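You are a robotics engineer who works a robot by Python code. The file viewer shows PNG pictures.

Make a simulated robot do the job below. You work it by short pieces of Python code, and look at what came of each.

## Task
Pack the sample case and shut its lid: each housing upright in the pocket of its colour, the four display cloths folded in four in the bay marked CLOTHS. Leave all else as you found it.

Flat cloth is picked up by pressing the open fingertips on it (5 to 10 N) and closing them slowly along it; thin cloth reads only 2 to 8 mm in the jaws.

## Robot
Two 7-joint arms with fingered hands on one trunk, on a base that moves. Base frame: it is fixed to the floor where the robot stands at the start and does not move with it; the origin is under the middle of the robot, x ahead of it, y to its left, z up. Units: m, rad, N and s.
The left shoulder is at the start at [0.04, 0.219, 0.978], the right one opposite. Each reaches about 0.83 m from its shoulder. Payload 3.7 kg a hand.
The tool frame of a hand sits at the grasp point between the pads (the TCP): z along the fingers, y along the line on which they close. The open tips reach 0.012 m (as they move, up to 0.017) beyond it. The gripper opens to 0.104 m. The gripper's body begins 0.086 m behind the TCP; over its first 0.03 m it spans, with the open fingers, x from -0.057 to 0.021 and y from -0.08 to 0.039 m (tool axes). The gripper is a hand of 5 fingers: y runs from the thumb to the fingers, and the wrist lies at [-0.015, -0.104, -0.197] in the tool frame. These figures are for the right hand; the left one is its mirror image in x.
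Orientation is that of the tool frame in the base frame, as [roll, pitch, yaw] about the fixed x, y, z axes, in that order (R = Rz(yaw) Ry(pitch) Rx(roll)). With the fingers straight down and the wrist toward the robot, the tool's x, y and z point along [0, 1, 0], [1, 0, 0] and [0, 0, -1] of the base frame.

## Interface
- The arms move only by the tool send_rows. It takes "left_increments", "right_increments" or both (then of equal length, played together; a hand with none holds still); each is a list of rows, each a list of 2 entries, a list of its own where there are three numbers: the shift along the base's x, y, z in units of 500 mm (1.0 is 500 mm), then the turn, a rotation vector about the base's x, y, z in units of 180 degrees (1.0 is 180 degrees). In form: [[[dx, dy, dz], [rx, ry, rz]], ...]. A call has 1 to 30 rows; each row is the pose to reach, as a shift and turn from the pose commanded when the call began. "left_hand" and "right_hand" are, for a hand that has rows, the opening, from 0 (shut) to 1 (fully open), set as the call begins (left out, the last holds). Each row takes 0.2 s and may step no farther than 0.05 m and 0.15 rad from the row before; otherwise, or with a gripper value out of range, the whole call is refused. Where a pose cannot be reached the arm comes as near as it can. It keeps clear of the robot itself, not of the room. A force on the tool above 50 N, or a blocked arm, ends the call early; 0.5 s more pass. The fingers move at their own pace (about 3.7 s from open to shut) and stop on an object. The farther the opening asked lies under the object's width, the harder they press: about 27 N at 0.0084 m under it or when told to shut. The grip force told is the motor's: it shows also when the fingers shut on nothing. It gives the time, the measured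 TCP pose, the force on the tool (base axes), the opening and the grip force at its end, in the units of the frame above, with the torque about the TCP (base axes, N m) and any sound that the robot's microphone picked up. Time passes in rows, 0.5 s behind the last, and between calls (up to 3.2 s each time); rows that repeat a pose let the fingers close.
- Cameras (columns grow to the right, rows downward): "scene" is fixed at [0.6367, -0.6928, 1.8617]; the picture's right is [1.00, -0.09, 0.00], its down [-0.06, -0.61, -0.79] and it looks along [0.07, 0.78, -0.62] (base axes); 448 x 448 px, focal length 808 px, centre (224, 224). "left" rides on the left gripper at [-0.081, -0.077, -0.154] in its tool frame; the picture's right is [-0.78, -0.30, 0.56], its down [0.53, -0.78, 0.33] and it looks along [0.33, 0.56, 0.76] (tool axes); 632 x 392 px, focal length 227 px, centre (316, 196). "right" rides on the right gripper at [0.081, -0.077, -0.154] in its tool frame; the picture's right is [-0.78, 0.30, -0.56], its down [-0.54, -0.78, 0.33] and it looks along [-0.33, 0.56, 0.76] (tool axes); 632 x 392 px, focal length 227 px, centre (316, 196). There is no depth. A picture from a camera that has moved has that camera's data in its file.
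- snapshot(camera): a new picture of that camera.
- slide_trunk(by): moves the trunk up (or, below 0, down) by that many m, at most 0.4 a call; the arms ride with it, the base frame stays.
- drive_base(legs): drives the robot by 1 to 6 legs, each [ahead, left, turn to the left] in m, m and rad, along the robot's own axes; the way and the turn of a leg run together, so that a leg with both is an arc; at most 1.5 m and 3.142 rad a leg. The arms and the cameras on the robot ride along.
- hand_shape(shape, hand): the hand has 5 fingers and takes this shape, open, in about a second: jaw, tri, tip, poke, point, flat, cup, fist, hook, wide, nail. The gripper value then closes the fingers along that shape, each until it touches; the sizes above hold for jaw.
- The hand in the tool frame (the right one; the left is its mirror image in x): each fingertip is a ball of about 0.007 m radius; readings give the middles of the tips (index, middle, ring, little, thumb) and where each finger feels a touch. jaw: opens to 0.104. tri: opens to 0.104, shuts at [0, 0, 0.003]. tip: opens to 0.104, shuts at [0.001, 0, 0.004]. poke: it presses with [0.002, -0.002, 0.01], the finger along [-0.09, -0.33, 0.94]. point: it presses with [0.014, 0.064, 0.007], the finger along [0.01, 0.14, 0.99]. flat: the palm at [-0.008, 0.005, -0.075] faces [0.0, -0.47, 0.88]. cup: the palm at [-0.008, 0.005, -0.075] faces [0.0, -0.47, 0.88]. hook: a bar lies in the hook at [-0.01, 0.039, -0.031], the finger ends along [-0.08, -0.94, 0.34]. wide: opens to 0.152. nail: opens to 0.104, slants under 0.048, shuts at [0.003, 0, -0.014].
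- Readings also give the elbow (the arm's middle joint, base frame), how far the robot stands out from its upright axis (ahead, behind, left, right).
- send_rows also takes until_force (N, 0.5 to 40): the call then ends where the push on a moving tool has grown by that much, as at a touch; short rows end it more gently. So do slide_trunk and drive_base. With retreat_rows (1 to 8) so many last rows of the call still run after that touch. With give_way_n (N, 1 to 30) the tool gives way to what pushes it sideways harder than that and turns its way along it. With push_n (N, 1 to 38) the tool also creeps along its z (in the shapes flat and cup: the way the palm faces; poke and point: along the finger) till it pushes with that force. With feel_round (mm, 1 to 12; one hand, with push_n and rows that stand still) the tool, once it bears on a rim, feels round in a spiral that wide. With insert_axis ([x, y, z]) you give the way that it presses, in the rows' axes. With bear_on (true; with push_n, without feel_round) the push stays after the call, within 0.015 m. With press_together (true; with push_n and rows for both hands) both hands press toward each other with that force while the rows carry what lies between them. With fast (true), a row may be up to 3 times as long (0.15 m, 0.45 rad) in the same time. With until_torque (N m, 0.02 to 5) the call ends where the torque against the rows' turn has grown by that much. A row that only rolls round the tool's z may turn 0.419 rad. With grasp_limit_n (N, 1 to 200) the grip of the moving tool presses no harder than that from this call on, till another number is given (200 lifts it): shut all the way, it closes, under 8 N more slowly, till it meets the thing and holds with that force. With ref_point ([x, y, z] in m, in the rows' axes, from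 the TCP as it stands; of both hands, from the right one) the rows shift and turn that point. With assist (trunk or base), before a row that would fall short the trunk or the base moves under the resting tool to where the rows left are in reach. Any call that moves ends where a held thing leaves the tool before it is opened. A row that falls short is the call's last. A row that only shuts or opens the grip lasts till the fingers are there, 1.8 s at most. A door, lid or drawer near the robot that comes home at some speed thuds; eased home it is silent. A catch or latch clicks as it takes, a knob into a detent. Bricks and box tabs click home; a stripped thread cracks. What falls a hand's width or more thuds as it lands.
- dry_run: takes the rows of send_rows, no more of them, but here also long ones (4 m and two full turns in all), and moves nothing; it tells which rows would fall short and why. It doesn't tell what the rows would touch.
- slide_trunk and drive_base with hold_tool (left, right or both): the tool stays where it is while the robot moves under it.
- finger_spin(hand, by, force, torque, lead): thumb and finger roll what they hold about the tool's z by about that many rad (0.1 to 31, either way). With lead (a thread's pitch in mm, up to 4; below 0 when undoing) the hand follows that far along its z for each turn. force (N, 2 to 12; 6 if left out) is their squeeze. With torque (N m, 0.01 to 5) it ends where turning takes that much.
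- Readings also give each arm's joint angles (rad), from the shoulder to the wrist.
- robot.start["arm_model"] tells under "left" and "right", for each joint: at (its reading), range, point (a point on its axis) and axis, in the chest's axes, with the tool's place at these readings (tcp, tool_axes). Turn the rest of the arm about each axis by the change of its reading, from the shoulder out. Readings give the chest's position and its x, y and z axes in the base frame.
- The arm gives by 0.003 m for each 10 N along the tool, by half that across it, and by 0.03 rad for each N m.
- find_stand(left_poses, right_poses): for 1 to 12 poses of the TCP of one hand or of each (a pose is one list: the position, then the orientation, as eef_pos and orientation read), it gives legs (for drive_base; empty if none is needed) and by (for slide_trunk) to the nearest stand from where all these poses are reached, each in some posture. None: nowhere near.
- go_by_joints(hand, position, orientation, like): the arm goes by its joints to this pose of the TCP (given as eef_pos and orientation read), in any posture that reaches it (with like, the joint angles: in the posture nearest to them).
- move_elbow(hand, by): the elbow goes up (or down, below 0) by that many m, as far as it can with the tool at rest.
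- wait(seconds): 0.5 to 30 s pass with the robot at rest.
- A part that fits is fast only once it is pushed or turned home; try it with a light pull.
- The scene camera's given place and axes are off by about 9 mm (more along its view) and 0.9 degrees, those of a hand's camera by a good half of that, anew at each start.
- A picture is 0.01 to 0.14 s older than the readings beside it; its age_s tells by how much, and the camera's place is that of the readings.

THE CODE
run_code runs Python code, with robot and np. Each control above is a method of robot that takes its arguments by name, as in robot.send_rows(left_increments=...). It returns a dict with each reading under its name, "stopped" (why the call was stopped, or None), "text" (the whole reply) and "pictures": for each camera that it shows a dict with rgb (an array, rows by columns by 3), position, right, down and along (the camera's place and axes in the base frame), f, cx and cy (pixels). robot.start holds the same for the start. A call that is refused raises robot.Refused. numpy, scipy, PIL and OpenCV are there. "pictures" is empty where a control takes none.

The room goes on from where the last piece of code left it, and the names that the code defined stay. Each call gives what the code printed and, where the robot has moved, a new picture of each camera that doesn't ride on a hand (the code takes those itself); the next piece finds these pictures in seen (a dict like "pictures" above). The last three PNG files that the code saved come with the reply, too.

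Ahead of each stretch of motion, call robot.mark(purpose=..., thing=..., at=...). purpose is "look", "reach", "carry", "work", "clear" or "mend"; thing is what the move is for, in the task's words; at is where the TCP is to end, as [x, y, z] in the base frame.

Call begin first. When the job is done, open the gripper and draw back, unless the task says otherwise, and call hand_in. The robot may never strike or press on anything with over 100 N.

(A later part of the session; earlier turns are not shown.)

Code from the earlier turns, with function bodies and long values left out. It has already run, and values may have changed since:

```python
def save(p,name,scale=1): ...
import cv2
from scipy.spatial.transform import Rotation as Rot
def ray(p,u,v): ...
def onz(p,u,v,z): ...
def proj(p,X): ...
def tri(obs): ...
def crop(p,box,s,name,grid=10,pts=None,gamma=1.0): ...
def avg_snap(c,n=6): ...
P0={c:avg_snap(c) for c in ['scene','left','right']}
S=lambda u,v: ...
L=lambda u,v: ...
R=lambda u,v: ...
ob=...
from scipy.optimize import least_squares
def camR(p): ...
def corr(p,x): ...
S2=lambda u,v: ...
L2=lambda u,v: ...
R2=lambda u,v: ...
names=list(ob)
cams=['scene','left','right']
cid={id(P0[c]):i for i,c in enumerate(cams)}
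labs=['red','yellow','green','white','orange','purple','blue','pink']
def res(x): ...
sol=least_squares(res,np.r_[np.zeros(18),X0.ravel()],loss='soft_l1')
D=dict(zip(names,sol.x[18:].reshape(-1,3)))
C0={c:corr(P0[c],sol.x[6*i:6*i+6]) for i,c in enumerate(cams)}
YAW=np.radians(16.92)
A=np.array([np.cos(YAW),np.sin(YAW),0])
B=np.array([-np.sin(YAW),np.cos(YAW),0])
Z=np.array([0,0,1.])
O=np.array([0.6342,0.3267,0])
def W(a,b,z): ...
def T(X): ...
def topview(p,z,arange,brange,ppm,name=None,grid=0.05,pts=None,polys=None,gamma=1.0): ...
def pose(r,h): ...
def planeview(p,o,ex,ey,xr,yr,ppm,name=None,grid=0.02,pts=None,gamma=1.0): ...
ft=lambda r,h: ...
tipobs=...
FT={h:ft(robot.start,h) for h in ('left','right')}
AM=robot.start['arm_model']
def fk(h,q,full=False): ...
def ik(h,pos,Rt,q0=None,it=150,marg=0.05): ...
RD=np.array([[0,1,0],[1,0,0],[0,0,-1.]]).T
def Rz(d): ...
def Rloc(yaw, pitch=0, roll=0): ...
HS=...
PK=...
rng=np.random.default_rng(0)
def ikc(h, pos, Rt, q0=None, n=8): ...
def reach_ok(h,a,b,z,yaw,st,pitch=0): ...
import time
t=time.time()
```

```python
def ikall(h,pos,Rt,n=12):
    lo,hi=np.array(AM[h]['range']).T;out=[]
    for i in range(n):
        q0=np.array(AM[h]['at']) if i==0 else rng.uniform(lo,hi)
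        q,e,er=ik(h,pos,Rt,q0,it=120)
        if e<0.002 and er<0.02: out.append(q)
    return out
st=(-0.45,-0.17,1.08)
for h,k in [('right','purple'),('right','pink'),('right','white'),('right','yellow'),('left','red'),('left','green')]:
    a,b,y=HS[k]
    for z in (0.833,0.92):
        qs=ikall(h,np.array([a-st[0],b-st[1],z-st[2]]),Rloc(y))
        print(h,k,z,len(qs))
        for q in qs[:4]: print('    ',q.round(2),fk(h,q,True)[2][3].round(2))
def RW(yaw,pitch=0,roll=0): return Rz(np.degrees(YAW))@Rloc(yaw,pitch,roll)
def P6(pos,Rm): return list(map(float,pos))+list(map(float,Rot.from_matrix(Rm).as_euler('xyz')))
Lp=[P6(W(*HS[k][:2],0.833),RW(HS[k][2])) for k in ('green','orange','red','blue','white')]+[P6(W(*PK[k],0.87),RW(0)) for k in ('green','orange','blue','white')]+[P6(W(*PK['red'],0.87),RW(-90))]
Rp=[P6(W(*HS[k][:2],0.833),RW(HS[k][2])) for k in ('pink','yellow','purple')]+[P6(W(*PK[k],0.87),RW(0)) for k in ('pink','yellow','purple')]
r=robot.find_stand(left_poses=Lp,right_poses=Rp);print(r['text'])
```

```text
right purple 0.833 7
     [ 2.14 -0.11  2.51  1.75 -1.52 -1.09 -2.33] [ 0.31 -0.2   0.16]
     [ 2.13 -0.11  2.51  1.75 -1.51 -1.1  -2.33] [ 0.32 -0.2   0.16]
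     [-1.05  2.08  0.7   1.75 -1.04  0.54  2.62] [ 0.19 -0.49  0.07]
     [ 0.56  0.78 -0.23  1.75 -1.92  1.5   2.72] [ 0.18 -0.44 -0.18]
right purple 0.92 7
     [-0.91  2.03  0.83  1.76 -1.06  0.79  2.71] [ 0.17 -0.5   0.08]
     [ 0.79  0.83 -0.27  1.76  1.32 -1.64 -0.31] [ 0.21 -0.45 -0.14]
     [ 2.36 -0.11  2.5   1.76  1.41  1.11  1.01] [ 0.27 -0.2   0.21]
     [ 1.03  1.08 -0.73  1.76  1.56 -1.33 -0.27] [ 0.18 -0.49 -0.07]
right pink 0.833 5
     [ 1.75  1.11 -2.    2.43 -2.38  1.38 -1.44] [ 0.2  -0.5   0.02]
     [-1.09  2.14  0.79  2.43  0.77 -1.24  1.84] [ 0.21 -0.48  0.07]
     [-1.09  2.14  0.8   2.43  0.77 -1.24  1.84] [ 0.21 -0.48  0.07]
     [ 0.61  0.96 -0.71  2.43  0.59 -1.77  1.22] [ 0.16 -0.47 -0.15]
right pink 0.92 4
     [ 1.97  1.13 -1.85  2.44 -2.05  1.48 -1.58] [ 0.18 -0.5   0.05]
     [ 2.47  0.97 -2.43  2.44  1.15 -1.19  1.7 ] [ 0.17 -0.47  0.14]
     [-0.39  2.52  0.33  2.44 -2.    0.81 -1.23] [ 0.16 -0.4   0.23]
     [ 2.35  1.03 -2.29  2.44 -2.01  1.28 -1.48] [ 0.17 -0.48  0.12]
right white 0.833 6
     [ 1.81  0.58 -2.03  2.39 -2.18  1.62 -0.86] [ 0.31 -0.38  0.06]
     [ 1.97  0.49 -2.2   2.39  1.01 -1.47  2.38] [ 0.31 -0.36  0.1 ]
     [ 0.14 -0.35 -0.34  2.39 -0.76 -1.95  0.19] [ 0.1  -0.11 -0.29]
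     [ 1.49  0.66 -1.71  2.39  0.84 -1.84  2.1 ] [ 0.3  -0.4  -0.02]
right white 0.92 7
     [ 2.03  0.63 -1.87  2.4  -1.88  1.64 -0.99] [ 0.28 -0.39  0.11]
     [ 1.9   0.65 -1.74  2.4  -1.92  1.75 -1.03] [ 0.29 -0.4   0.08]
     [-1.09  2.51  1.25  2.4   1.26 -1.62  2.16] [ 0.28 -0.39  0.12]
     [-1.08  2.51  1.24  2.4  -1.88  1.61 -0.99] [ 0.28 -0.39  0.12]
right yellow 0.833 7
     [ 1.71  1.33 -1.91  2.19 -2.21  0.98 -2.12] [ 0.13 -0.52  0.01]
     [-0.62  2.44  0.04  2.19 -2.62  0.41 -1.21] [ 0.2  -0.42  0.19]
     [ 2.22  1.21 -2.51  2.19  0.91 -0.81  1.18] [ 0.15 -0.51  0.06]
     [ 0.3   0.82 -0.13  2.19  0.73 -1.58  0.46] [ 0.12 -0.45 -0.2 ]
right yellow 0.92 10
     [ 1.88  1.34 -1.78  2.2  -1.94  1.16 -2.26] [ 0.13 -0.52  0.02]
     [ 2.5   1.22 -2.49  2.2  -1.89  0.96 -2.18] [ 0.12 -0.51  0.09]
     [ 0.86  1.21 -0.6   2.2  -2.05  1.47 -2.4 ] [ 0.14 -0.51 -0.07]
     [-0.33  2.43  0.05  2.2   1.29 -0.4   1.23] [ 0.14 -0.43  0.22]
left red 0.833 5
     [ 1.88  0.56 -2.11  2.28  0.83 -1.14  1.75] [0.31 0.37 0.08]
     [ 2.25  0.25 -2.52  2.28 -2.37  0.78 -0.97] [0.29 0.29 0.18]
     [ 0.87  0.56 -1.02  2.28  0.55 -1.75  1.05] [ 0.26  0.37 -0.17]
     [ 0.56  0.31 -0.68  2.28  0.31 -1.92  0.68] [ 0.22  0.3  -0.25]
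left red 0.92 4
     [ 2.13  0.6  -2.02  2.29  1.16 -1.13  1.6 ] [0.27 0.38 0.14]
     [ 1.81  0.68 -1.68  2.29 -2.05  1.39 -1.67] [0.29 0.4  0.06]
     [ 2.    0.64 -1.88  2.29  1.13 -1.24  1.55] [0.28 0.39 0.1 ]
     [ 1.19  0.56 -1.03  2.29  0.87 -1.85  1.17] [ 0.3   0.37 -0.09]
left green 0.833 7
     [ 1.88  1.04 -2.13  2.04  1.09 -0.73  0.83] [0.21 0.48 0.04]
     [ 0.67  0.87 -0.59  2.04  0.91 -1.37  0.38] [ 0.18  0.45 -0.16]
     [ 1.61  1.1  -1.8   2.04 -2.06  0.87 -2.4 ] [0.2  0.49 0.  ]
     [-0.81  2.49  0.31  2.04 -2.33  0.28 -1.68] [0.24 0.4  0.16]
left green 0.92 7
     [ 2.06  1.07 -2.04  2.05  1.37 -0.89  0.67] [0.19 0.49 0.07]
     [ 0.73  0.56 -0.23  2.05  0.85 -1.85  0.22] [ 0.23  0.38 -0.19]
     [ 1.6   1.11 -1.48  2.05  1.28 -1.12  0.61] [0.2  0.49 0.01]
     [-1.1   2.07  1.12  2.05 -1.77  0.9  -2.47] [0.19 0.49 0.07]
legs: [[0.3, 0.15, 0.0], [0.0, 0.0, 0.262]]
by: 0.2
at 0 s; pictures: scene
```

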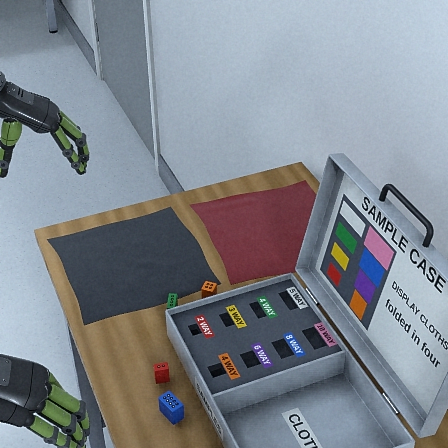

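```python
def ikn(h,pos,Rt,q0,it=60):
    lo,hi=np.array(AM[h]['range']).T;q=np.array(q0,float)
    for k in range(it):
        p,Rc,pts,axs=fk(h,q,True)
        e=np.r_[pos-p,0.3*Rot.from_matrix(Rt@Rc.T).as_rotvec()]
        J=np.vstack([np.cross(axs,p-pts).T,0.3*axs.T])
        n=np.linalg.norm(e)
        if n>0.04:e*=0.04/n
        Jp=J.T@np.linalg.inv(J@J.T+2e-5*np.eye(6))
        g=np.exp(-(q-lo)/0.2)-np.exp(-(hi-q)/0.2)
        nv=np.linalg.svd(J)[2][-1]
        s=np.clip(0.5*(nv@g),-0.06,0.06) if k<it-4 else 0
        dq=Jp@e;mx=np.abs(dq).max()
        if mx>0.25:dq*=0.25/mx
        q=np.clip(q+dq+nv*s,lo+0.01,hi-0.01)
    p,Rc=fk(h,q)
    err=np.linalg.norm(pos-p)+0.1*np.linalg.norm(Rot.from_matrix(Rt@Rc.T).as_rotvec())
    return q,err,np.minimum(q-lo,hi-q)
def ikp(h,pos,Rt,q0=None,n=6):
    q=np.array(AM[h]['at'] if q0 is None else q0);p0,R0=fk(h,q)
    rv=Rot.from_matrix(Rt@R0.T).as_rotvec()
    for s in np.linspace(0,1,n+1)[1:]:
        q,e,m=ikn(h,p0+(pos-p0)*s,Rot.from_rotvec(rv*s).as_matrix()@R0,q,it=12 if s<1 else 30)
    return q,e,m
def marg(h,a,b,z,yaw,st,pitch=0):
    q,e,m=ikp(h,np.array([a-st[0],b-st[1],z-st[2]]),Rloc(yaw,pitch))
    return ('%.2f(%d)'%(m.min(),m.argmin()+1)) if e<0.002 else 'XX%.0f(%d)'%(e*1000,m.argmin()+1)
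for st in [(-0.45,-0.15,1.1),(-0.45,-0.15,1.18),(-0.48,-0.15,1.12),(-0.42,-0.10,1.18),(-0.47,-0.2,1.12)]:
    print(st)
    for h,ks in (('left',['green','orange','red','blue','white','pink']),('right',['white','pink','yellow','purple'])):
        s=''
        for k in ks:
            a,b,y=HS[k]
            s+=' %s:%s/%s/%s'%(k,marg(h,a,b,0.833,y,st),marg(h,a,b,0.92,y,st),marg(h,*PK[k],0.87,0 if k!='red' else -90,st))
        print('  ',h,s)
    print('   purple -43',marg('right',*HS['purple'][:2],0.833,-43,st))
```

```text
(-0.45, -0.15, 1.1)
   left  green:0.48(4)/0.45(4)/0.81(3) orange:0.91(3)/0.92(4)/0.66(4) red:0.28(4)/0.25(4)/0.89(5) blue:0.46(6)/0.49(2)/0.60(2) white:0.34(2)/0.34(2)/0.75(2) pink:XX5(2)/XX6(2)/0.48(2)
   right  white:0.11(4)/0.08(4)/0.12(2) pink:0.10(4)/0.07(4)/0.49(2) yellow:0.36(4)/0.33(4)/0.39(2) purple:XX82(7)/XX71(7)/0.68(2)
   purple -43 0.55(4)
(-0.45, -0.15, 1.18)
   left  green:0.58(4)/0.47(4)/0.82(3) orange:0.89(3)/0.91(3)/0.68(6) red:0.39(4)/0.27(4)/0.95(5) blue:0.41(6)/0.47(6)/0.58(2) white:0.35(2)/0.34(2)/0.72(2) pink:0.01(2)/XX5(2)/0.44(2)
   right  white:0.23(4)/0.10(4)/0.02(2) pink:0.13(5)/0.09(4)/0.46(2) yellow:0.36(5)/0.35(4)/0.36(2) purple:XX95(7)/XX81(7)/0.57(5)
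   purple -43 0.43(5)
(-0.48, -0.15, 1.12)
   left  green:0.61(4)/0.57(4)/0.82(2) orange:0.93(3)/0.95(3)/0.69(2) red:0.40(4)/0.35(4)/0.88(5) blue:0.48(6)/0.51(2)/0.55(2) white:0.36(2)/0.36(2)/0.66(2) pink:0.01(2)/0.01(2)/0.37(2)
   right  white:0.23(4)/0.18(4)/XX47(2) pink:0.23(4)/0.17(4)/0.39(2) yellow:0.49(4)/0.44(4)/0.35(2) purple:XX92(7)/XX80(7)/0.65(2)
   purple -43 0.58(5)
(-0.42, -0.1, 1.18)
   left  green:0.46(4)/0.35(4)/0.77(2) orange:0.85(3)/0.78(4)/0.54(2) red:0.39(4)/0.28(4)/0.89(4) blue:0.31(2)/0.30(2)/0.48(2) white:0.20(2)/0.17(2)/0.67(2) pink:XX127(2)/XX123(2)/0.37(2)
   right  white:0.09(4)/XX26(4)/0.38(2) pink:0.07(5)/0.03(4)/0.67(2) yellow:0.41(5)/0.34(4)/0.53(2) purple:XX119(7)/XX103(7)/0.50(5)
   purple -43 0.37(5)
(-0.47, -0.2, 1.12)
   left  green:0.60(4)/0.56(4)/0.83(3) orange:0.94(3)/0.96(3)/0.65(4) red:0.30(4)/0.25(4)/0.84(5) blue:0.47(4)/0.42(4)/0.71(2) white:0.50(2)/0.50(2)/0.81(2) pink:0.17(2)/0.16(2)/0.56(2)
   right  white:0.27(4)/0.22(4)/XX126(2) pink:0.19(4)/0.14(4)/0.24(2) yellow:0.40(4)/0.35(4)/0.20(2) purple:XX63(7)/XX55(7)/0.51(2)
   purple -43 0.56(6)
at 0 s; pictures: none, as the robot has not moved
```

```python
for st in [(-0.47,-0.17,1.12),(-0.47,-0.24,1.12),(-0.47,-0.3,1.12),(-0.47,-0.38,1.12),(-0.47,-0.45,1.12)]:
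    print(st)
    pa=HS['purple'][:2]
    print('  R purple 47',marg('right',*pa,0.833,47,st),marg('right',*pa,0.9,47,st),'-43',marg('right',*pa,0.833,-43,st),'-133',marg('right',*pa,0.833,-133,st),'pocket 0',marg('right',*PK['purple'],0.87,0,st),'-90',marg('right',*PK['purple'],0.87,-90,st))
    print('  L purple 47',marg('left',*pa,0.833,47,st),'-43',marg('left',*pa,0.833,-43,st),'-133',marg('left',*pa,0.833,-133,st),'pocket 0',marg('left',*PK['purple'],0.87,0,st),'-90',marg('left',*PK['purple'],0.87,-90,st))
    for h,ks in (('left',['green','orange','red','blue','white','pink','yellow']),('right',['pink','yellow'])):
        s=''
        for k in ks:
            a,b,y=HS[k]
            s+=' %s:%s/%s'%(k,marg(h,a,b,0.88,y,st),marg(h,*PK[k],0.87,0 if k!='red' else -90,st))
        print('  ',h,s)
```

```text
(-0.47, -0.17, 1.12)
  R purple 47 XX79(7) XX70(7) -43 0.58(6) -133 0.24(6) pocket 0 0.60(2) -90 XX71(2)
  L purple 47 XX405(2) -43 XX64(2) -133 XX201(2) pocket 0 0.71(2) -90 0.72(2)
   left  green:0.55(4)/0.83(3) orange:0.94(3)/0.70(4) red:0.30(4)/0.87(5) blue:0.51(6)/0.62(2) white:0.41(2)/0.74(2) pink:0.07(2)/0.47(2) yellow:XX185(2)/0.80(3)
   right  pink:0.15(4)/0.36(2) yellow:0.39(4)/0.30(2)
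(-0.47, -0.24, 1.12)
  R purple 47 XX40(7) XX37(7) -43 0.53(6) -133 0.23(6) pocket 0 0.39(2) -90 XX179(2)
  L purple 47 XX250(2) -43 0.22(2) -133 XX128(2) pocket 0 0.79(3) -90 0.83(6)
   left  green:0.61(4)/0.84(3) orange:0.96(3)/0.59(4) red:0.24(4)/0.80(5) blue:0.34(4)/0.81(2) white:0.46(4)/0.87(3) pink:0.28(2)/0.67(2) yellow:XX10(2)/0.77(4)
   right  pink:0.17(4)/XX63(4) yellow:0.34(4)/0.05(2)
(-0.47, -0.3, 1.12)
  R purple 47 0.01(7) XX7(7) -43 0.50(6) -133 0.21(6) pocket 0 0.20(2) -90 XX239(6)
  L purple 47 XX91(2) -43 0.41(2) -133 XX56(2) pocket 0 0.78(4) -90 0.77(6)
   left  green:0.71(4)/0.85(3) orange:0.90(5)/0.53(4) red:0.23(4)/0.75(5) blue:0.24(4)/0.83(3) white:0.32(4)/0.88(3) pink:0.45(2)/0.81(2) yellow:0.19(2)/0.77(4)
   right  pink:0.25(4)/XX127(2) yellow:0.34(4)/XX167(2)
(-0.47, -0.38, 1.12)
  R purple 47 0.32(7) 0.23(7) -43 0.48(6) -133 0.13(6) pocket 0 XX108(2) -90 XX341(2)
  L purple 47 0.17(2) -43 0.66(2) -133 0.22(2) pocket 0 0.77(4) -90 0.68(6)
   left  green:0.87(3)/0.87(3) orange:0.79(5)/0.51(4) red:0.29(4)/0.64(6) blue:0.18(4)/0.85(3) white:0.19(4)/0.90(3) pink:0.43(4)/0.87(3) yellow:0.42(2)/0.84(4)
   right  pink:0.41(4)/XX257(2) yellow:0.41(4)/XX365(2)
(-0.47, -0.45, 1.12)
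  R purple 47 0.47(7) 0.40(7) -43 0.42(2) -133 XX51(2) pocket 0 XX298(2) -90 XX393(6)
  L purple 47 0.38(2) -43 0.84(4) -133 0.49(6) pocket 0 0.81(4) -90 0.57(6)
   left  green:0.88(3)/0.89(3) orange:0.50(4)/0.56(4) red:0.40(4)/0.51(6) blue:0.18(4)/0.86(3) white:0.14(4)/0.80(4) pink:0.28(4)/0.89(3) yellow:0.61(6)/0.86(3)
   right  pink:0.42(2)/XX347(2) yellow:0.53(4)/XX490(2)
at 0 s; pictures: none, as the robot has not moved
```

```python
ST=dict(robot.start)
def upd(r,show=True,hands=('left','right')):
    global ST
    ST.update({k:v for k,v in r.items() if k not in('pictures',)})
    if show: brief(hands,r)
    return r
def ypr(Rm):
    M=Rz(-np.degrees(YAW))@Rm
    y=np.degrees(np.arctan2(M[1,1],M[0,1]))
    E=(Rz(y)@RD).T@M
    e=Rot.from_matrix(E).as_euler('XYZ',degrees=True)
    return np.array([y,-e[0],e[1]])
def brief(hands=('left','right'),r=None):
    r=r or ST
    print('t=%.1f stopped=%s'%(r.get('time_s',-1),r.get('stopped')),'base',T(np.r_[ST['robot x, y, heading'][:2],0])[:2].round(4),round(np.degrees(ST['robot x, y, heading'][2]-YAW),2),'chest z',ST['chest position'][2])
    for h in hands:
        p,Rm=pose(ST,h)
        print(' ',h,T(p).round(4),ypr(Rm).round(1),'F',ST[h+'_contact_force'],'gap',ST[h+'_finger_gap'],'grip',ST[h+'_gripper_force'],ST[h+'_shape'],'q',np.round(ST[h+'_joint angles'],2),'elb',T(ST[h+'_elbow']).round(2))
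    extra=[k for k in r if k not in robot.start]
    for k in extra: print('   ',k,':',r[k])
def leg_to(a,b,hd=0):
    x,y,th=ST['robot x, y, heading'];d=W(a,b,0)[:2]-[x,y]
    d=Rz(-np.degrees(th))[:2,:2]@d;dt=YAW+np.radians(hd)-th
    if abs(dt)>1e-4:
        V=np.array([[np.sin(dt),-(1-np.cos(dt))],[1-np.cos(dt),np.sin(dt)]])/dt;d=np.linalg.solve(V,d)
    return [float(d[0]),float(d[1]),float(dt)]
lg=leg_to(-0.47,-0.34);print(lg)
robot.mark(purpose='reach',thing='housings',at=list(map(float,W(-0.01,0.0,1.29))))
r=upd(robot.slide_trunk(by=0.12))
r=upd(robot.drive_base(legs=[lg]))
print(r['text'])
P1={c:avg_snap(c) for c in cams}
save(P1['left'],'a.png',2);save(P1['right'],'b.png',2)
```

```text
[0.2613955703263117, -0.1752214413967639, 0.2953097094374406]
t=2.0 stopped=None base [-0.7019 -0.129 ] -16.92 chest z 1.0974
  left [-0.1641  0.0659  1.2889] [-17.   -0.2  -0.3] F [0.1, 0.2, 0.0] gap 0.1036 grip 0.1 jaw q [ 2.6   0.86 -1.81  1.25  1.8  -1.71  0.38] elb [-0.42  0.25  1.29]
  right [-0.2859 -0.3739  1.2507] [-17.2  -0.5   0.1] F [-0.2, 0.1, -0.1] gap 0.1036 grip 0.1 jaw q [ 2.36  0.5  -1.51  1.43 -1.46  1.72 -2.19] elb [-0.57 -0.54  1.3 ]
t=4.7 stopped=None base [-0.4767 -0.3354] 0.1 chest z 1.0974
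  left [-0.0175  0.0069  1.2897] [ 0.1 -0.2 -0.3] F [-0.7, -0.4, 0.1] gap 0.1036 grip 0.0 jaw q [ 2.61  0.86 -1.81  1.25  1.8  -1.71  0.38] elb [-0.32  0.11  1.29]
  right [-0.0042 -0.4487  1.251 ] [-0.  -0.5  0.1] F [-0.2, -0.3, -0.2] gap 0.1036 grip 0.0 jaw q [ 2.36  0.5  -1.51  1.43 -1.46  1.72 -2.19] elb [-0.23 -0.69  1.3 ]
time_s: 4.7
left_eef_pos: [0.6155, 0.3282, 1.2897]
left_orientation: [-3.138, 0.005, 1.868]
left_contact_force: [-0.7, -0.4, 0.1]
left_wrist_torque: [0.05, -0.08, 0.02]
left_finger_gap: 0.1036
left_gripper_force: 0.0
left_shape: jaw
left_fingertips: [[-0.0065, 0.0574, 0.0026], [0.0108, 0.0592, 0.0029], [0.0284, 0.0594, 0.0001], [0.043, 0.0567, -0.019], [0.0, -0.059, 0.0017]]
left_joint angles: [2.606, 0.855, -1.806, 1.25, 1.796, -1.709, 0.382]
left_elbow: [0.2979, 0.3391, 1.287]
right_eef_pos: [0.7608, -0.1038, 1.251]
right_orientation: [-3.133, -0.002, 1.866]
right_contact_force: [-0.2, -0.3, -0.2]
right_wrist_torque: [0.04, -0.03, 0.01]
right_finger_gap: 0.1036
right_gripper_force: 0.0
right_shape: jaw
right_fingertips: [[0.006, 0.0586, 0.0029], [-0.0111, 0.0593, 0.0033], [-0.0276, 0.0593, -0.0001], [-0.0437, 0.0575, -0.0192], [0.0005, -0.0596, 0.002]]
right_joint angles: [2.358, 0.497, -1.51, 1.429, -1.459, 1.721, -2.192]
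right_elbow: [0.614, -0.3988, 1.3029]
trunk travel left (down, up): [-0.335, 0.136]
robot x, y, heading: [0.2757, -0.1329, 0.297]
stands out: [0.54, 0.38, 0.52, 0.42]
chest position: [0.2798, -0.1316, 1.0974]
chest axes: [[0.9557, 0.2944, -0.0016], [-0.2944, 0.9557, -0.0008], [0.0013, 0.0012, 1.0]]
at 5 s; pictures: scene, a.png, b.png
```

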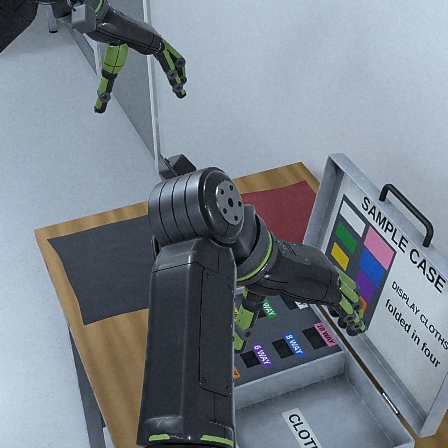

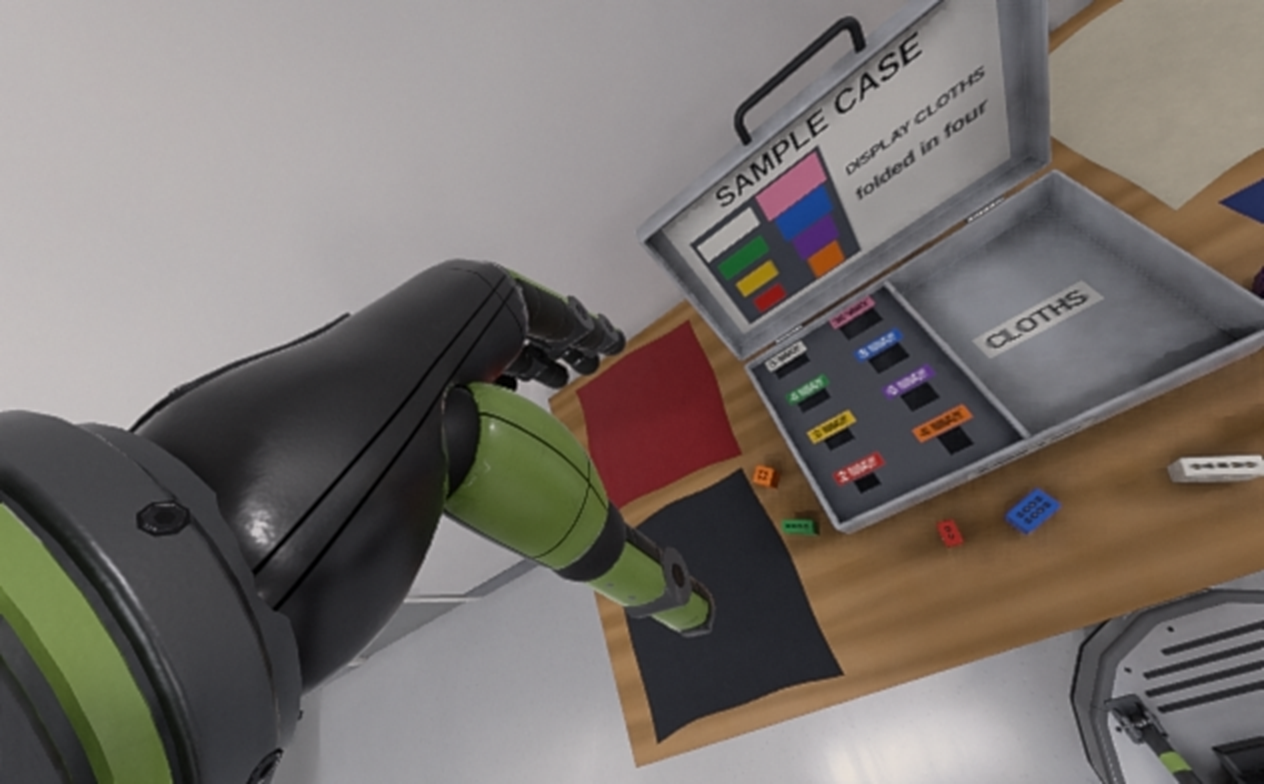

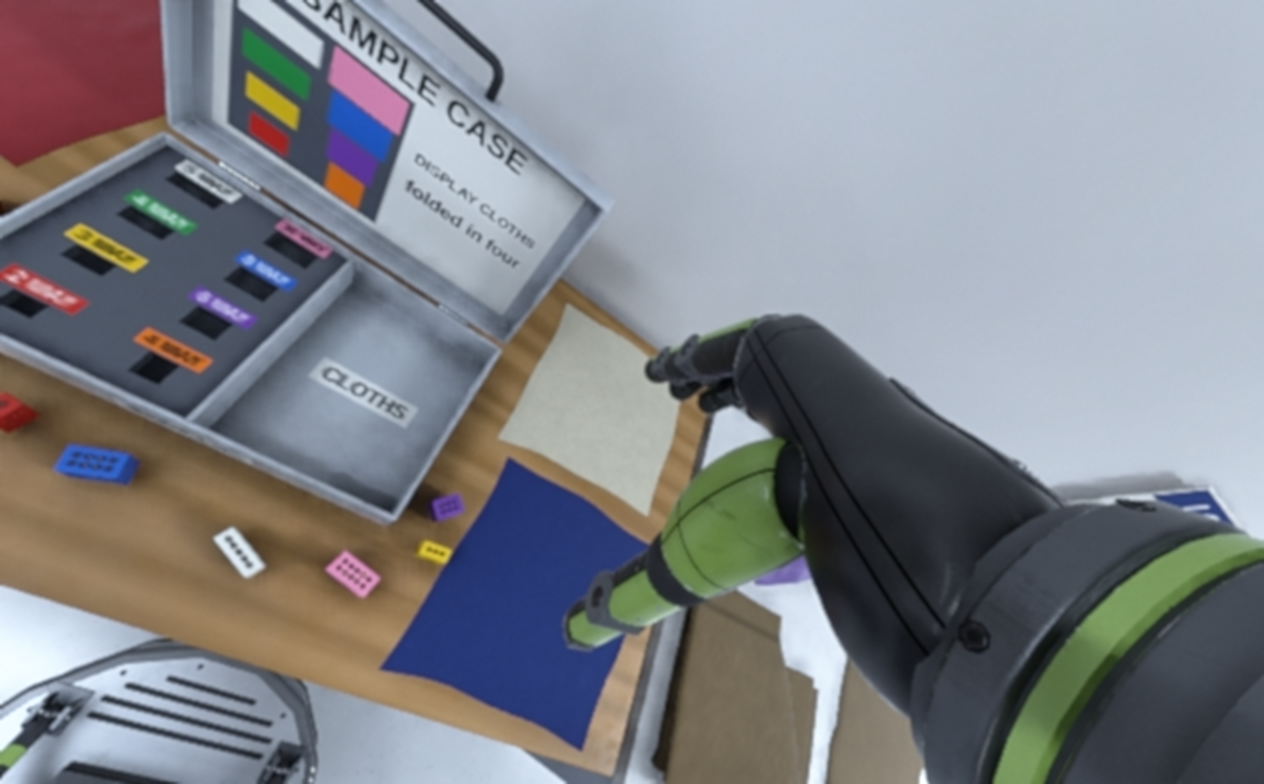

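```python
def rect(p,z,a,b,ha,hb,ppm=2000):
    aa=a+ha-(np.arange(int(round(2*ha*ppm)))+.5)/ppm;bb=b+hb-(np.arange(int(round(2*hb*ppm)))+.5)/ppm
    X=O+aa[:,None,None]*A+bb[None,:,None]*B+z*Z
    uv=proj(p,X)-0.5
    H,Wd=p['rgb'].shape[:2]
    ok=(uv[...,0]>0)&(uv[...,0]<Wd-1)&(uv[...,1]>0)&(uv[...,1]<H-1)
    return cv2.remap(p['rgb'].astype(np.float32),uv[...,0].astype(np.float32),uv[...,1].astype(np.float32),cv2.INTER_CUBIC),ok
ZF=0.8518
PC={k:(PK[k][0]+0.008,PK[k][1]) for k in labs}
TM={}
for k in labs:
    t,_=rect(C0['scene'],ZF,*PC[k],0.022 if k not in('white','pink') else 0.02,0.036);TM[k]=cv2.GaussianBlur(t,(0,0),1.5)
def match(p,k,z=None,srch=0.02):
    z=ZF if z is None else z
    t=TM[k];ha,hb=t.shape[0]/4000,t.shape[1]/4000
    im,ok=rect(p,z,*PC[k],ha+srch,hb+srch);im=cv2.GaussianBlur(im,(0,0),1.5)
    c=cv2.matchTemplate(im,t,cv2.TM_CCOEFF_NORMED);_,mx,_,(j,i)=cv2.minMaxLoc(c)
    if not(0<i<c.shape[0]-1 and 0<j<c.shape[1]-1) or not ok[i:i+t.shape[0],j:j+t.shape[1]].all(): return None
    di=0.5*(c[i-1,j]-c[i+1,j])/(c[i-1,j]-2*c[i,j]+c[i+1,j]);dj=0.5*(c[i,j-1]-c[i,j+1])/(c[i,j-1]-2*c[i,j]+c[i,j+1])
    a=PC[k][0]+srch-(i+di)/2000;b=PC[k][1]+srch-(j+dj)/2000
    return proj(p,W(a,b,z)),mx,(a-PC[k][0],b-PC[k][1])
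for nm,p in [('s0',C0['scene']),('l0',C0['left']),('r0',C0['right']),('l1',corr(P1['left'],sol.x[6:12])),('r1',corr(P1['right'],sol.x[12:18]))]:
    print(nm,[(k,round(m[1],2),(np.array(m[2])*1000).round(1).tolist()) for k in labs for m in [match(p,k)] if m])
crop(P1['left'],(310,0,632,390),3,'a.png',grid=20)
crop(P1['right'],(0,0,370,392),3,'b.png',grid=20)
crop(P1['scene'],(60,0,220,130),7,'c.png',pts=proj(C0['scene'],ft(ST,'left')),gamma=0.7)
```

```text
s0 [('red', 1.0, [-0.0, 0.0]), ('yellow', 1.0, [-0.0, -0.0]), ('green', 1.0, [-0.0, -0.0]), ('white', 1.0, [-0.0, -0.0]), ('orange', 1.0, [-0.10000000149011612, 0.0]), ('purple', 1.0, [0.0, -0.0]), ('blue', 1.0, [0.0, 0.0]), ('pink', 1.0, [0.0, -0.0])]
l0 [('red', 0.92, [0.699999988079071, 0.20000000298023224]), ('yellow', 0.92, [0.800000011920929, -0.30000001192092896]), ('green', 0.93, [1.2999999523162842, -0.30000001192092896]), ('white', 0.87, [1.100000023841858, -0.6000000238418579]), ('orange', 0.95, [0.10000000149011612, -0.30000001192092896]), ('purple', 0.95, [0.8999999761581421, -0.800000011920929]), ('blue', 0.94, [1.2000000476837158, -0.8999999761581421]), ('pink', 0.91, [1.2000000476837158, -1.2000000476837158])]
r0 [('red', 0.92, [0.10000000149011612, -1.100000023841858]), ('yellow', 0.9, [0.4000000059604645, -1.2999999523162842]), ('orange', 0.94, [-0.6000000238418579, -1.7000000476837158]), ('purple', 0.94, [0.20000000298023224, -1.899999976158142]), ('blue', 0.94, [0.8999999761581421, -2.0]), ('pink', 0.89, [0.800000011920929, -2.200000047683716])]
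l1 [('red', 0.93, [2.799999952316284, 2.5]), ('yellow', 0.94, [3.0999999046325684, 2.0999999046325684]), ('green', 0.93, [3.700000047683716, 1.899999976158142]), ('white', 0.9, [3.700000047683716, 1.600000023841858]), ('orange', 0.96, [2.4000000953674316, 1.899999976158142]), ('purple', 0.96, [3.0999999046325684, 1.399999976158142]), ('blue', 0.95, [3.700000047683716, 1.2000000476837158]), ('pink', 0.93, [3.799999952316284, 0.8999999761581421])]
r1 [('yellow', 0.93, [3.4000000953674316, 1.0]), ('green', 0.93, [4.0, 1.0]), ('white', 0.89, [4.0, 0.800000011920929]), ('orange', 0.96, [2.9000000953674316, 0.699999988079071]), ('purple', 0.95, [3.4000000953674316, 0.4000000059604645]), ('blue', 0.95, [4.0, 0.4000000059604645]), ('pink', 0.92, [3.9000000953674316, 0.20000000298023224])]
at 5 s; pictures: a.png, b.png, c.png
```

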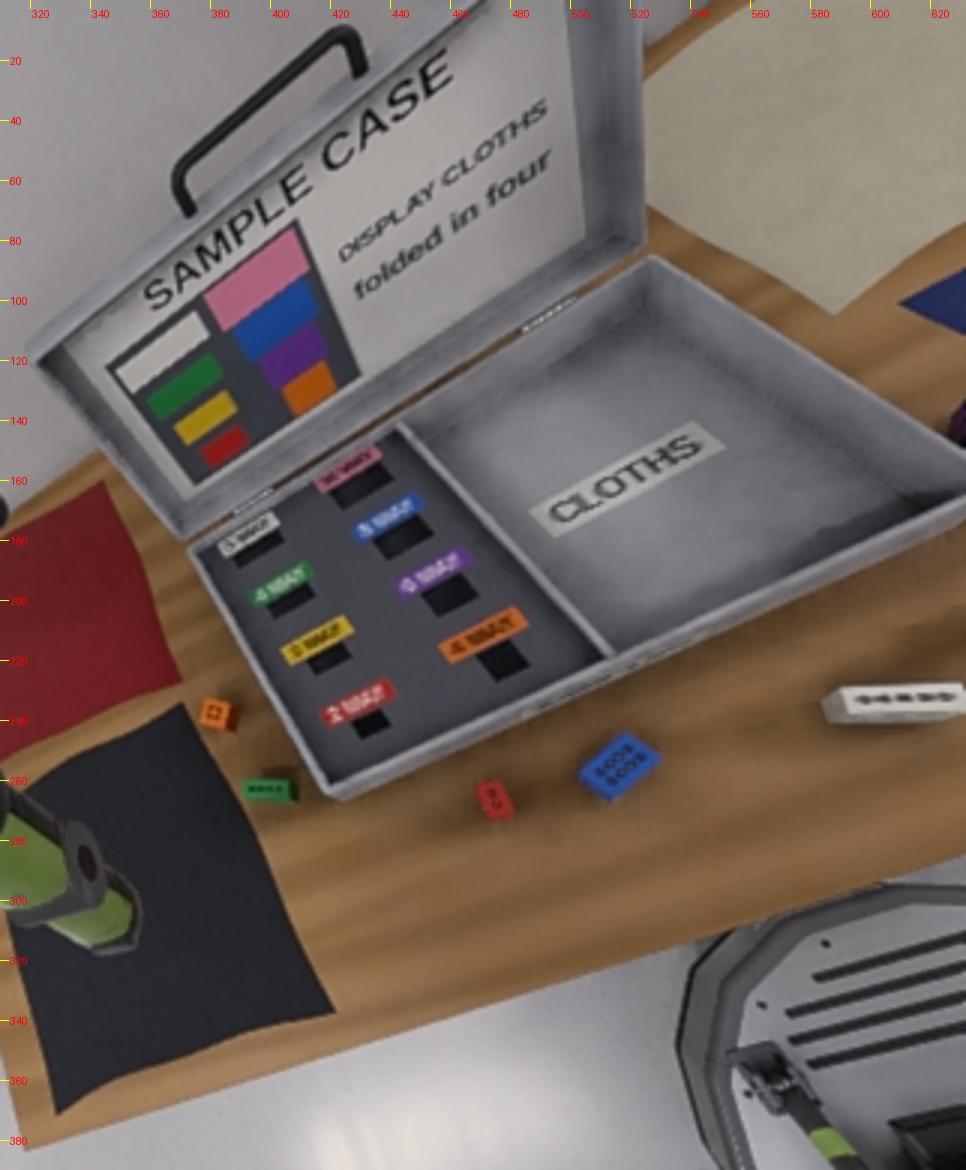

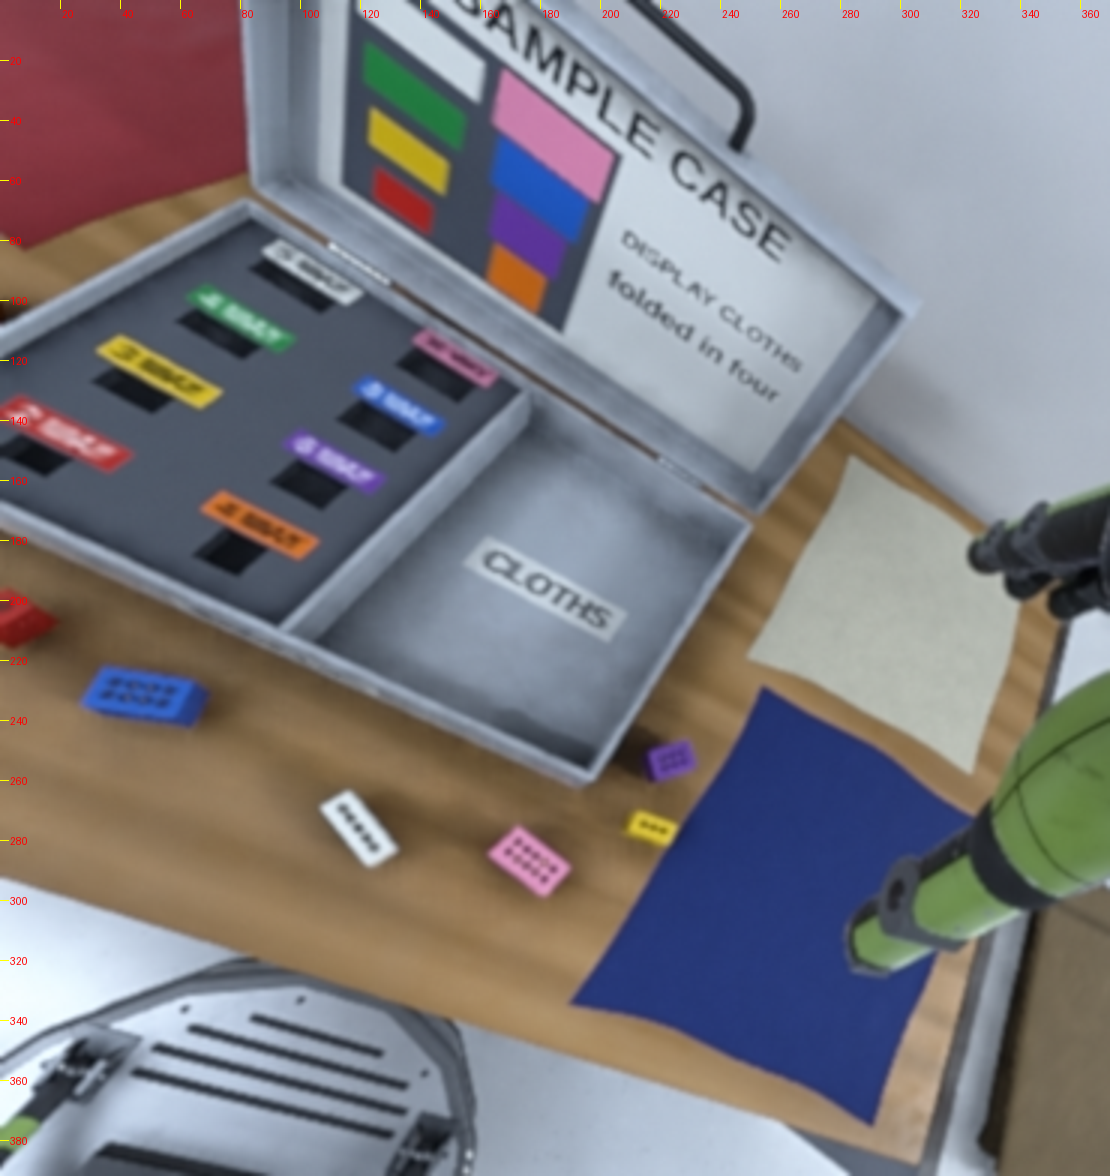

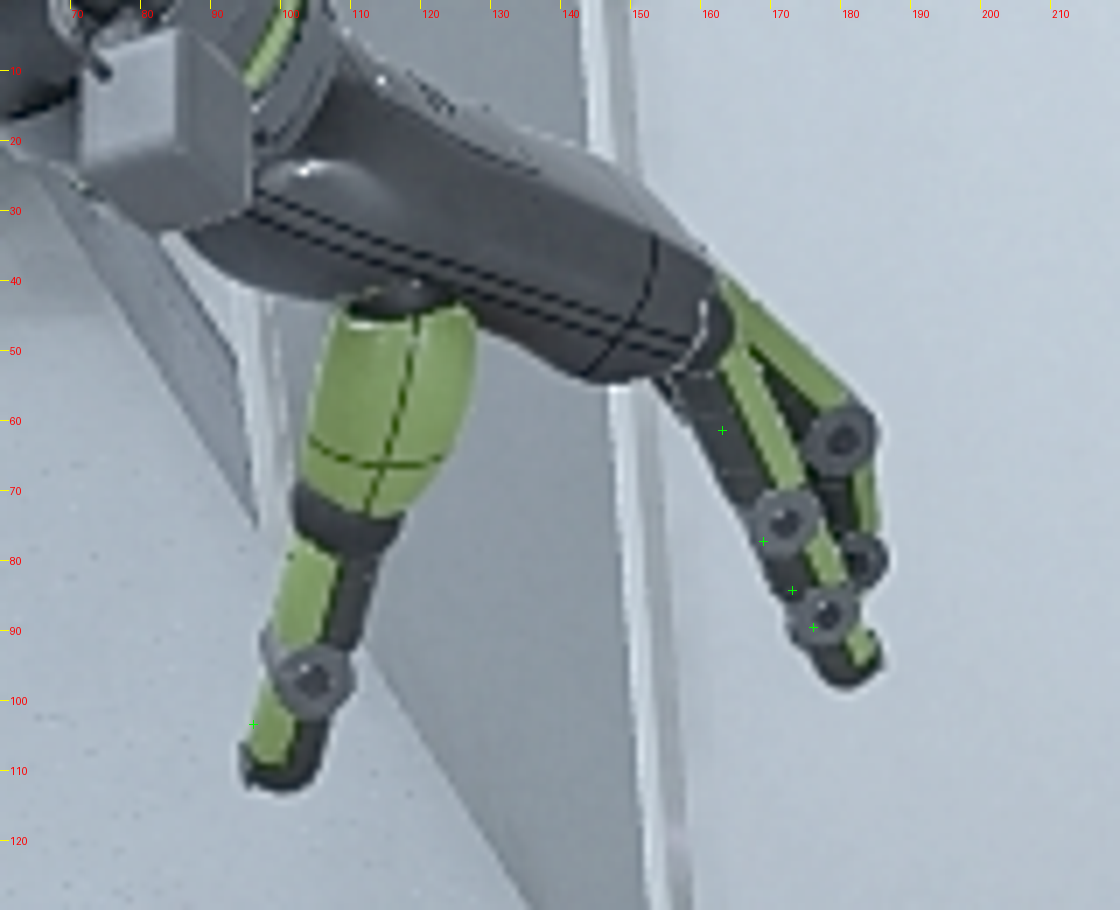

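```python
PICS=[]   # dict(cam,p,grp,tool)
OBS=[]    # (pic index, point name, u, v, sigma)
TIPS=[]   # (pic index, hand, grp, tool pose, tip in tool, u, v, sigma)
def addpic(cam,p,grp=None,st=None):
    st=st or ST
    PICS.append(dict(cam=cam,p=p,grp=grp,tool=None if cam=='scene' else pose(st,cam)));return len(PICS)-1
i_s=addpic('scene',P0['scene']);i_l0=addpic('left',P0['left'],'l0',robot.start);i_r0=addpic('right',P0['right'],'r0',robot.start)
i_l1=addpic('left',P1['left'],'l0');i_r1=addpic('right',P1['right'],'r0')
for k,o in ob.items():
    if k in labs: continue
    for p,u,v in o: OBS.append((cid[id(p)],k,u,v,0.5))
for k,(u,v) in dict(FL=(330,797),BL=(187,550),BR=(652,255),blackc=(183,702),redc=(183,681),blkFL=(57,1114),blkFR=(336,1011),tabFL=(26,1151),beigec=(836,314),bluecorner=(897,302),hor=(215,713),hred=(494,799),hblue=(620,765)).items(): OBS.append((i_l1,k,310+u/3,v/3,0.5))
for k,(u,v) in dict(BL=(245,199),BR=(753,523),FR=(594,785),beigec=(747,657),bluecorner=(763,686),bluecorner2=(569,1002),redc=(26,251),hblue=(138,692),hwhite=(358,828),hpink=(529,861),hyel=(654,829),hpur=(672,760)).items(): OBS.append((i_r1,k,u/3,v/3,0.5))
for i,p in [(i_s,C0['scene']),(i_l0,C0['left']),(i_r0,C0['right']),(i_l1,corr(P1['left'],sol.x[6:12])),(i_r1,corr(P1['right'],sol.x[12:18]))]:
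    for k in labs:
        m=match(p,k)
        if m and m[1]>0.85: OBS.append((i,k,*m[0],0.25))
for h,i,g in (('left',i_l0,'l0'),('right',i_r0,'r0')):
    for j,u,v in tipobs[h]: TIPS.append((i,g,pose(robot.start,h),np.array(robot.start[h+'_fingertips'][j]),u,v,1.5))
tl=np.array(ST['left_fingertips'])
TIPS+=[(i_s,'l0',pose(ST,'left'),tl[0],60+846/7,657/7,1),(i_s,'l0',pose(ST,'left'),tl[4],60+283/7,760/7,1),(i_s,'l0',pose(robot.start,'left'),tl[0],566/7,60+770/7,1),(i_s,'l0',pose(robot.start,'left'),tl[4],14/7,60+790/7,1)]
PTS={k:D[k].copy() for k in names}
for k in labs: PTS[k]=W(*PC[k],ZF)
MNT={c:np.zeros(6) for c in cams};GE={}
def applyerr(p,tool,e):
    # posture error e (tool frame) moves the tool and its camera
    pos,Rm=tool;dR=Rm@Rot.from_rotvec(e[3:]).as_matrix()@Rm.T;q=dict(p)
    q['position']=pos+Rm@e[:3]+dR@(p['position']-pos)
    for k in('right','down','along'): q[k]=dR@p[k]
    return q
def truecam(i,mnt=None,ge=None):
    mnt=mnt or MNT;ge=ge or GE;d=PICS[i];q=corr(d['p'],mnt[d['cam']])
    return q if d['grp'] is None else applyerr(q,d['tool'],ge[d['grp']])
def run_ba(verbose=True):
    global MNT,GE
    grps=sorted({d['grp'] for d in PICS if d['grp']}|{t[1] for t in TIPS});pn=list(PTS)
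    x0=np.r_[np.concatenate([MNT[c] for c in cams]),np.concatenate([GE.get(g,np.zeros(6)) for g in grps]),np.concatenate([PTS[k] for k in pn])]
    def unpack(x):
        m={c:x[6*i:6*i+6] for i,c in enumerate(cams)};ge={g:x[18+6*i:24+6*i] for i,g in enumerate(grps)}
        return m,ge,dict(zip(pn,x[18+6*len(grps):].reshape(-1,3)))
    byp={}
    for o in OBS: byp.setdefault(o[0],[]).append(o)
    def f(x):
        m,ge,X=unpack(x);cs=[truecam(i,m,ge) for i in range(len(PICS))];r=[]
        for i,os_ in byp.items():
            r.append(((proj(cs[i],np.array([X[o[1]] for o in os_]))-np.array([o[2:4] for o in os_]))/np.array([o[4] for o in os_])[:,None]).ravel())
        for i,g,(pos,Rm),t,u,v,s in TIPS:
            e=ge[g];Xt=pos+Rm@(e[:3]+t+np.cross(e[3:],t));r.append((proj(cs[i],Xt)-[u,v])/s)
        r.append(m['scene']/[.007,.007,.012,.011,.011,.011])
        for c in('left','right'): r.append(m[c]/[.004,.004,.006,.007,.007,.007])
        for g in grps: r.append(ge[g]/[.002,.002,.002,.004,.004,.004])
        for grp in (labs,['FL','BL','FR','BR'],['bluecorner','bluecorner2','beigec','blackc','redc','blkFL','blkFR'],['hred','hblue','hor','hwhite','hpink','hyel','hpur']):
            z=np.array([X[k][2] for k in grp]);r.append((z-z.mean())/0.0005)
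        return np.concatenate(r)
    s=least_squares(f,x0,loss='soft_l1',f_scale=2,x_scale=0.003)
    MNT,GE,X=unpack(s.x);PTS.update(X)
    if verbose:
        print('cost',s.cost,len(s.fun))
        for c in cams: print(c,(MNT[c]*1000).round(1))
        for g in grps: print(g,(GE[g]*1000).round(1))
        for i,g,(pos,Rm),t,u,v,sg in TIPS:
            e=GE[g];print('tip',i,(proj(truecam(i),pos+Rm@(e[:3]+t+np.cross(e[3:],t)))-[u,v]).round(1),end=';')
        print()
run_ba()
for k in PTS: print(k,T(PTS[k]).round(4))
```

```text
cost 49.440437946586144 290
scene [  0.2  -6.    5.4 -10.4   1.7  10.5]
left [-0.8  9.1  6.2 -8.5 -6.6 -4.8]
right [-1.9 -1.2 -6.   4.  -3.  -1.1]
l0 [-0.7 -0.2  1.2 -2.7  1.1 -3.5]
r0 [ 0.6 -1.2 -0.9 -0.1  0.5 -2.4]
tip 1 [1.6 1.1];tip 1 [ 0.1 -0.3];tip 1 [0.8 2.1];tip 1 [-1.8 -3.2];tip 2 [0.1 0.2];tip 2 [ 0.8 -0.2];tip 2 [-0.   1.1];tip 2 [-0.7 -1. ];tip 0 [-0.4 -0.1];tip 0 [ 0.2 -0.9];tip 0 [-1.3  0.4];tip 0 [-0.4 -0.4];
red [ 0.039  -0.045   0.8492]
yellow [ 0.099  -0.0448  0.8493]
green [ 0.1593 -0.0443  0.8492]
white [ 0.2191 -0.044   0.8493]
orange [ 0.0396 -0.145   0.849 ]
purple [ 0.0998 -0.1448  0.8492]
blue [ 0.16   -0.1444  0.8493]
pink [ 0.2199 -0.1441  0.8493]
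FL [-0.0036  0.0093  0.8599]
BL [0.2442 0.0109 0.8597]
FR [-1.000e-04 -3.997e-01  8.597e-01]
BR [ 0.2467 -0.397   0.8596]
hred [-0.0467 -0.0877  0.8342]
hblue [-0.0561 -0.1628  0.8342]
hor [0.0996 0.0625 0.8342]
hwhite [-0.078  -0.2974  0.8341]
hpink [-0.0588 -0.3947  0.8345]
hyel [-0.0094 -0.4564  0.8342]
hpur [ 0.0412 -0.4434  0.8342]
bluecorner [ 0.1435 -0.4869  0.799 ]
bluecorner2 [-0.1281 -0.4712  0.7991]
beigec [ 0.1583 -0.4619  0.7992]
blackc [0.1359 0.0943 0.7991]
redc [0.1536 0.0847 0.7991]
tabFL [-0.1612  0.3999  0.7984]
blkFL [-0.1424  0.3586  0.7992]
blkFR [-0.1351  0.0909  0.799 ]
lidTL [0.3028 0.0085 1.1048]
at 5 s; pictures: none, as the robot has not moved
```

```python
def refit_frame():
    global YAW,A,B,O,ZF,ZT,PC,PK
    Q=np.array([PTS[k] for k in labs])
    da=(Q[3]-Q[0]+Q[7]-Q[4])*3+(Q[2]-Q[1]+Q[6]-Q[5]);db=(Q[:4]-Q[4:]).sum(0)
    e=PTS['FL']-PTS['FR']+PTS['BL']-PTS['BR']
    ys=[np.arctan2(da[1],da[0]),np.arctan2(-db[0],db[1]),np.arctan2(-e[0],e[1])];print(np.degrees(ys))
    YAW=np.mean(ys);A=np.array([np.cos(YAW),np.sin(YAW),0]);B=np.array([-np.sin(YAW),np.cos(YAW),0])
    c=Q.mean(0);O=c-A*0.1305+B*0.1045;O[2]=0
    ZF=c[2];ZT=PTS['blackc'][2]-0.001
    for k in labs:
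        t=T(PTS[k]);PC[k]=(t[0],t[1]);PK[k]=(t[0]-0.008,t[1])
refit_frame()
print(np.degrees(YAW),O,ZF,ZT)
for k in PTS: print(k,T(PTS[k]).round(4),end='; ')
robot.mark(purpose='reach',thing='green housing',at=list(map(float,W(0.0256,0.0444,0.83))))
r=upd(robot.hand_shape(shape='tip',hand='left'),hands=['left'])
print(r['left_fingertips'])
p=avg_snap('left');s=avg_snap('scene')
crop(corr(p,MNT['left']),(150,90,450,360),3.5,'a.png',grid=20,pts=proj(corr(p,MNT['left']),ft(ST,'left')),gamma=0.6)
pL,RL=pose(ST,'left');sc=corr(s,MNT['scene'])
planeview(sc,pL+RL@GE['l0'][:3]-0.0*RL[:,0],RL[:,1],RL[:,2],(-0.12,0.1),(-0.18,0.03),4000,'b.png',pts=[q[1:] for q in r['left_fingertips']],gamma=0.7)
```

```text
[17.2292888  17.32572681 17.34015897]
17.29839152569507 [0.62988262 0.33489384 0.        ] 0.8492014679071729 0.7981245661743067
red [ 0.0404 -0.0544  0.8492]; yellow [ 0.1003 -0.0545  0.8493]; green [ 0.1607 -0.0545  0.8492]; white [ 0.2205 -0.0546  0.8493]; orange [ 0.0403 -0.1543  0.849 ]; purple [ 0.1005 -0.1545  0.8492]; blue [ 0.1607 -0.1545  0.8493]; pink [ 0.2206 -0.1546  0.8493]; FL [-1.800e-03  2.000e-04  8.599e-01]; BL [2.459e-01 1.000e-04 8.597e-01]; FR [-0.0011 -0.4088  0.8597]; BR [ 0.2457 -0.4078  0.8596]; hred [-0.0456 -0.0965  0.8342]; hblue [-0.0555 -0.1715  0.8342]; hor [0.1017 0.0527 0.8342]; hwhite [-0.0783 -0.306   0.8341]; hpink [-0.0597 -0.4034  0.8345]; hyel [-0.0107 -0.4654  0.8342]; hpur [ 0.04   -0.4528  0.8342]; bluecorner [ 0.1419 -0.497   0.799 ]; bluecorner2 [-0.1296 -0.4794  0.7991]; beigec [ 0.1569 -0.472   0.7992]; blackc [0.1382 0.0843 0.7991]; redc [0.1559 0.0746 0.7991]; tabFL [-0.1569  0.3919  0.7984]; blkFL [-0.1384  0.3504  0.7992]; blkFR [-0.1329  0.0827  0.799 ]; lidTL [ 0.3046 -0.0026  1.1048]; t=5.6 stopped=None base [-0.4774 -0.3413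] -0.28 chest z 1.0974
  left [-0.016  -0.0018  1.2899] [-0.3 -0.2 -0.3] F [-0.4, 0.1, -0.1] gap 0.1034 grip 0.0 tip q [ 2.6   0.86 -1.81  1.25  1.8  -1.71  0.38] elb [-0.32  0.1   1.29]
[[-0.0002, 0.0576, 0.0029], [0.0093, -0.0041, -0.0421], [0.0256, -0.0078, -0.05], [0.0366, -0.0098, -0.056], [0.0, -0.059, 0.0017]]
at 6 s; pictures: scene, a.png, b.png
```

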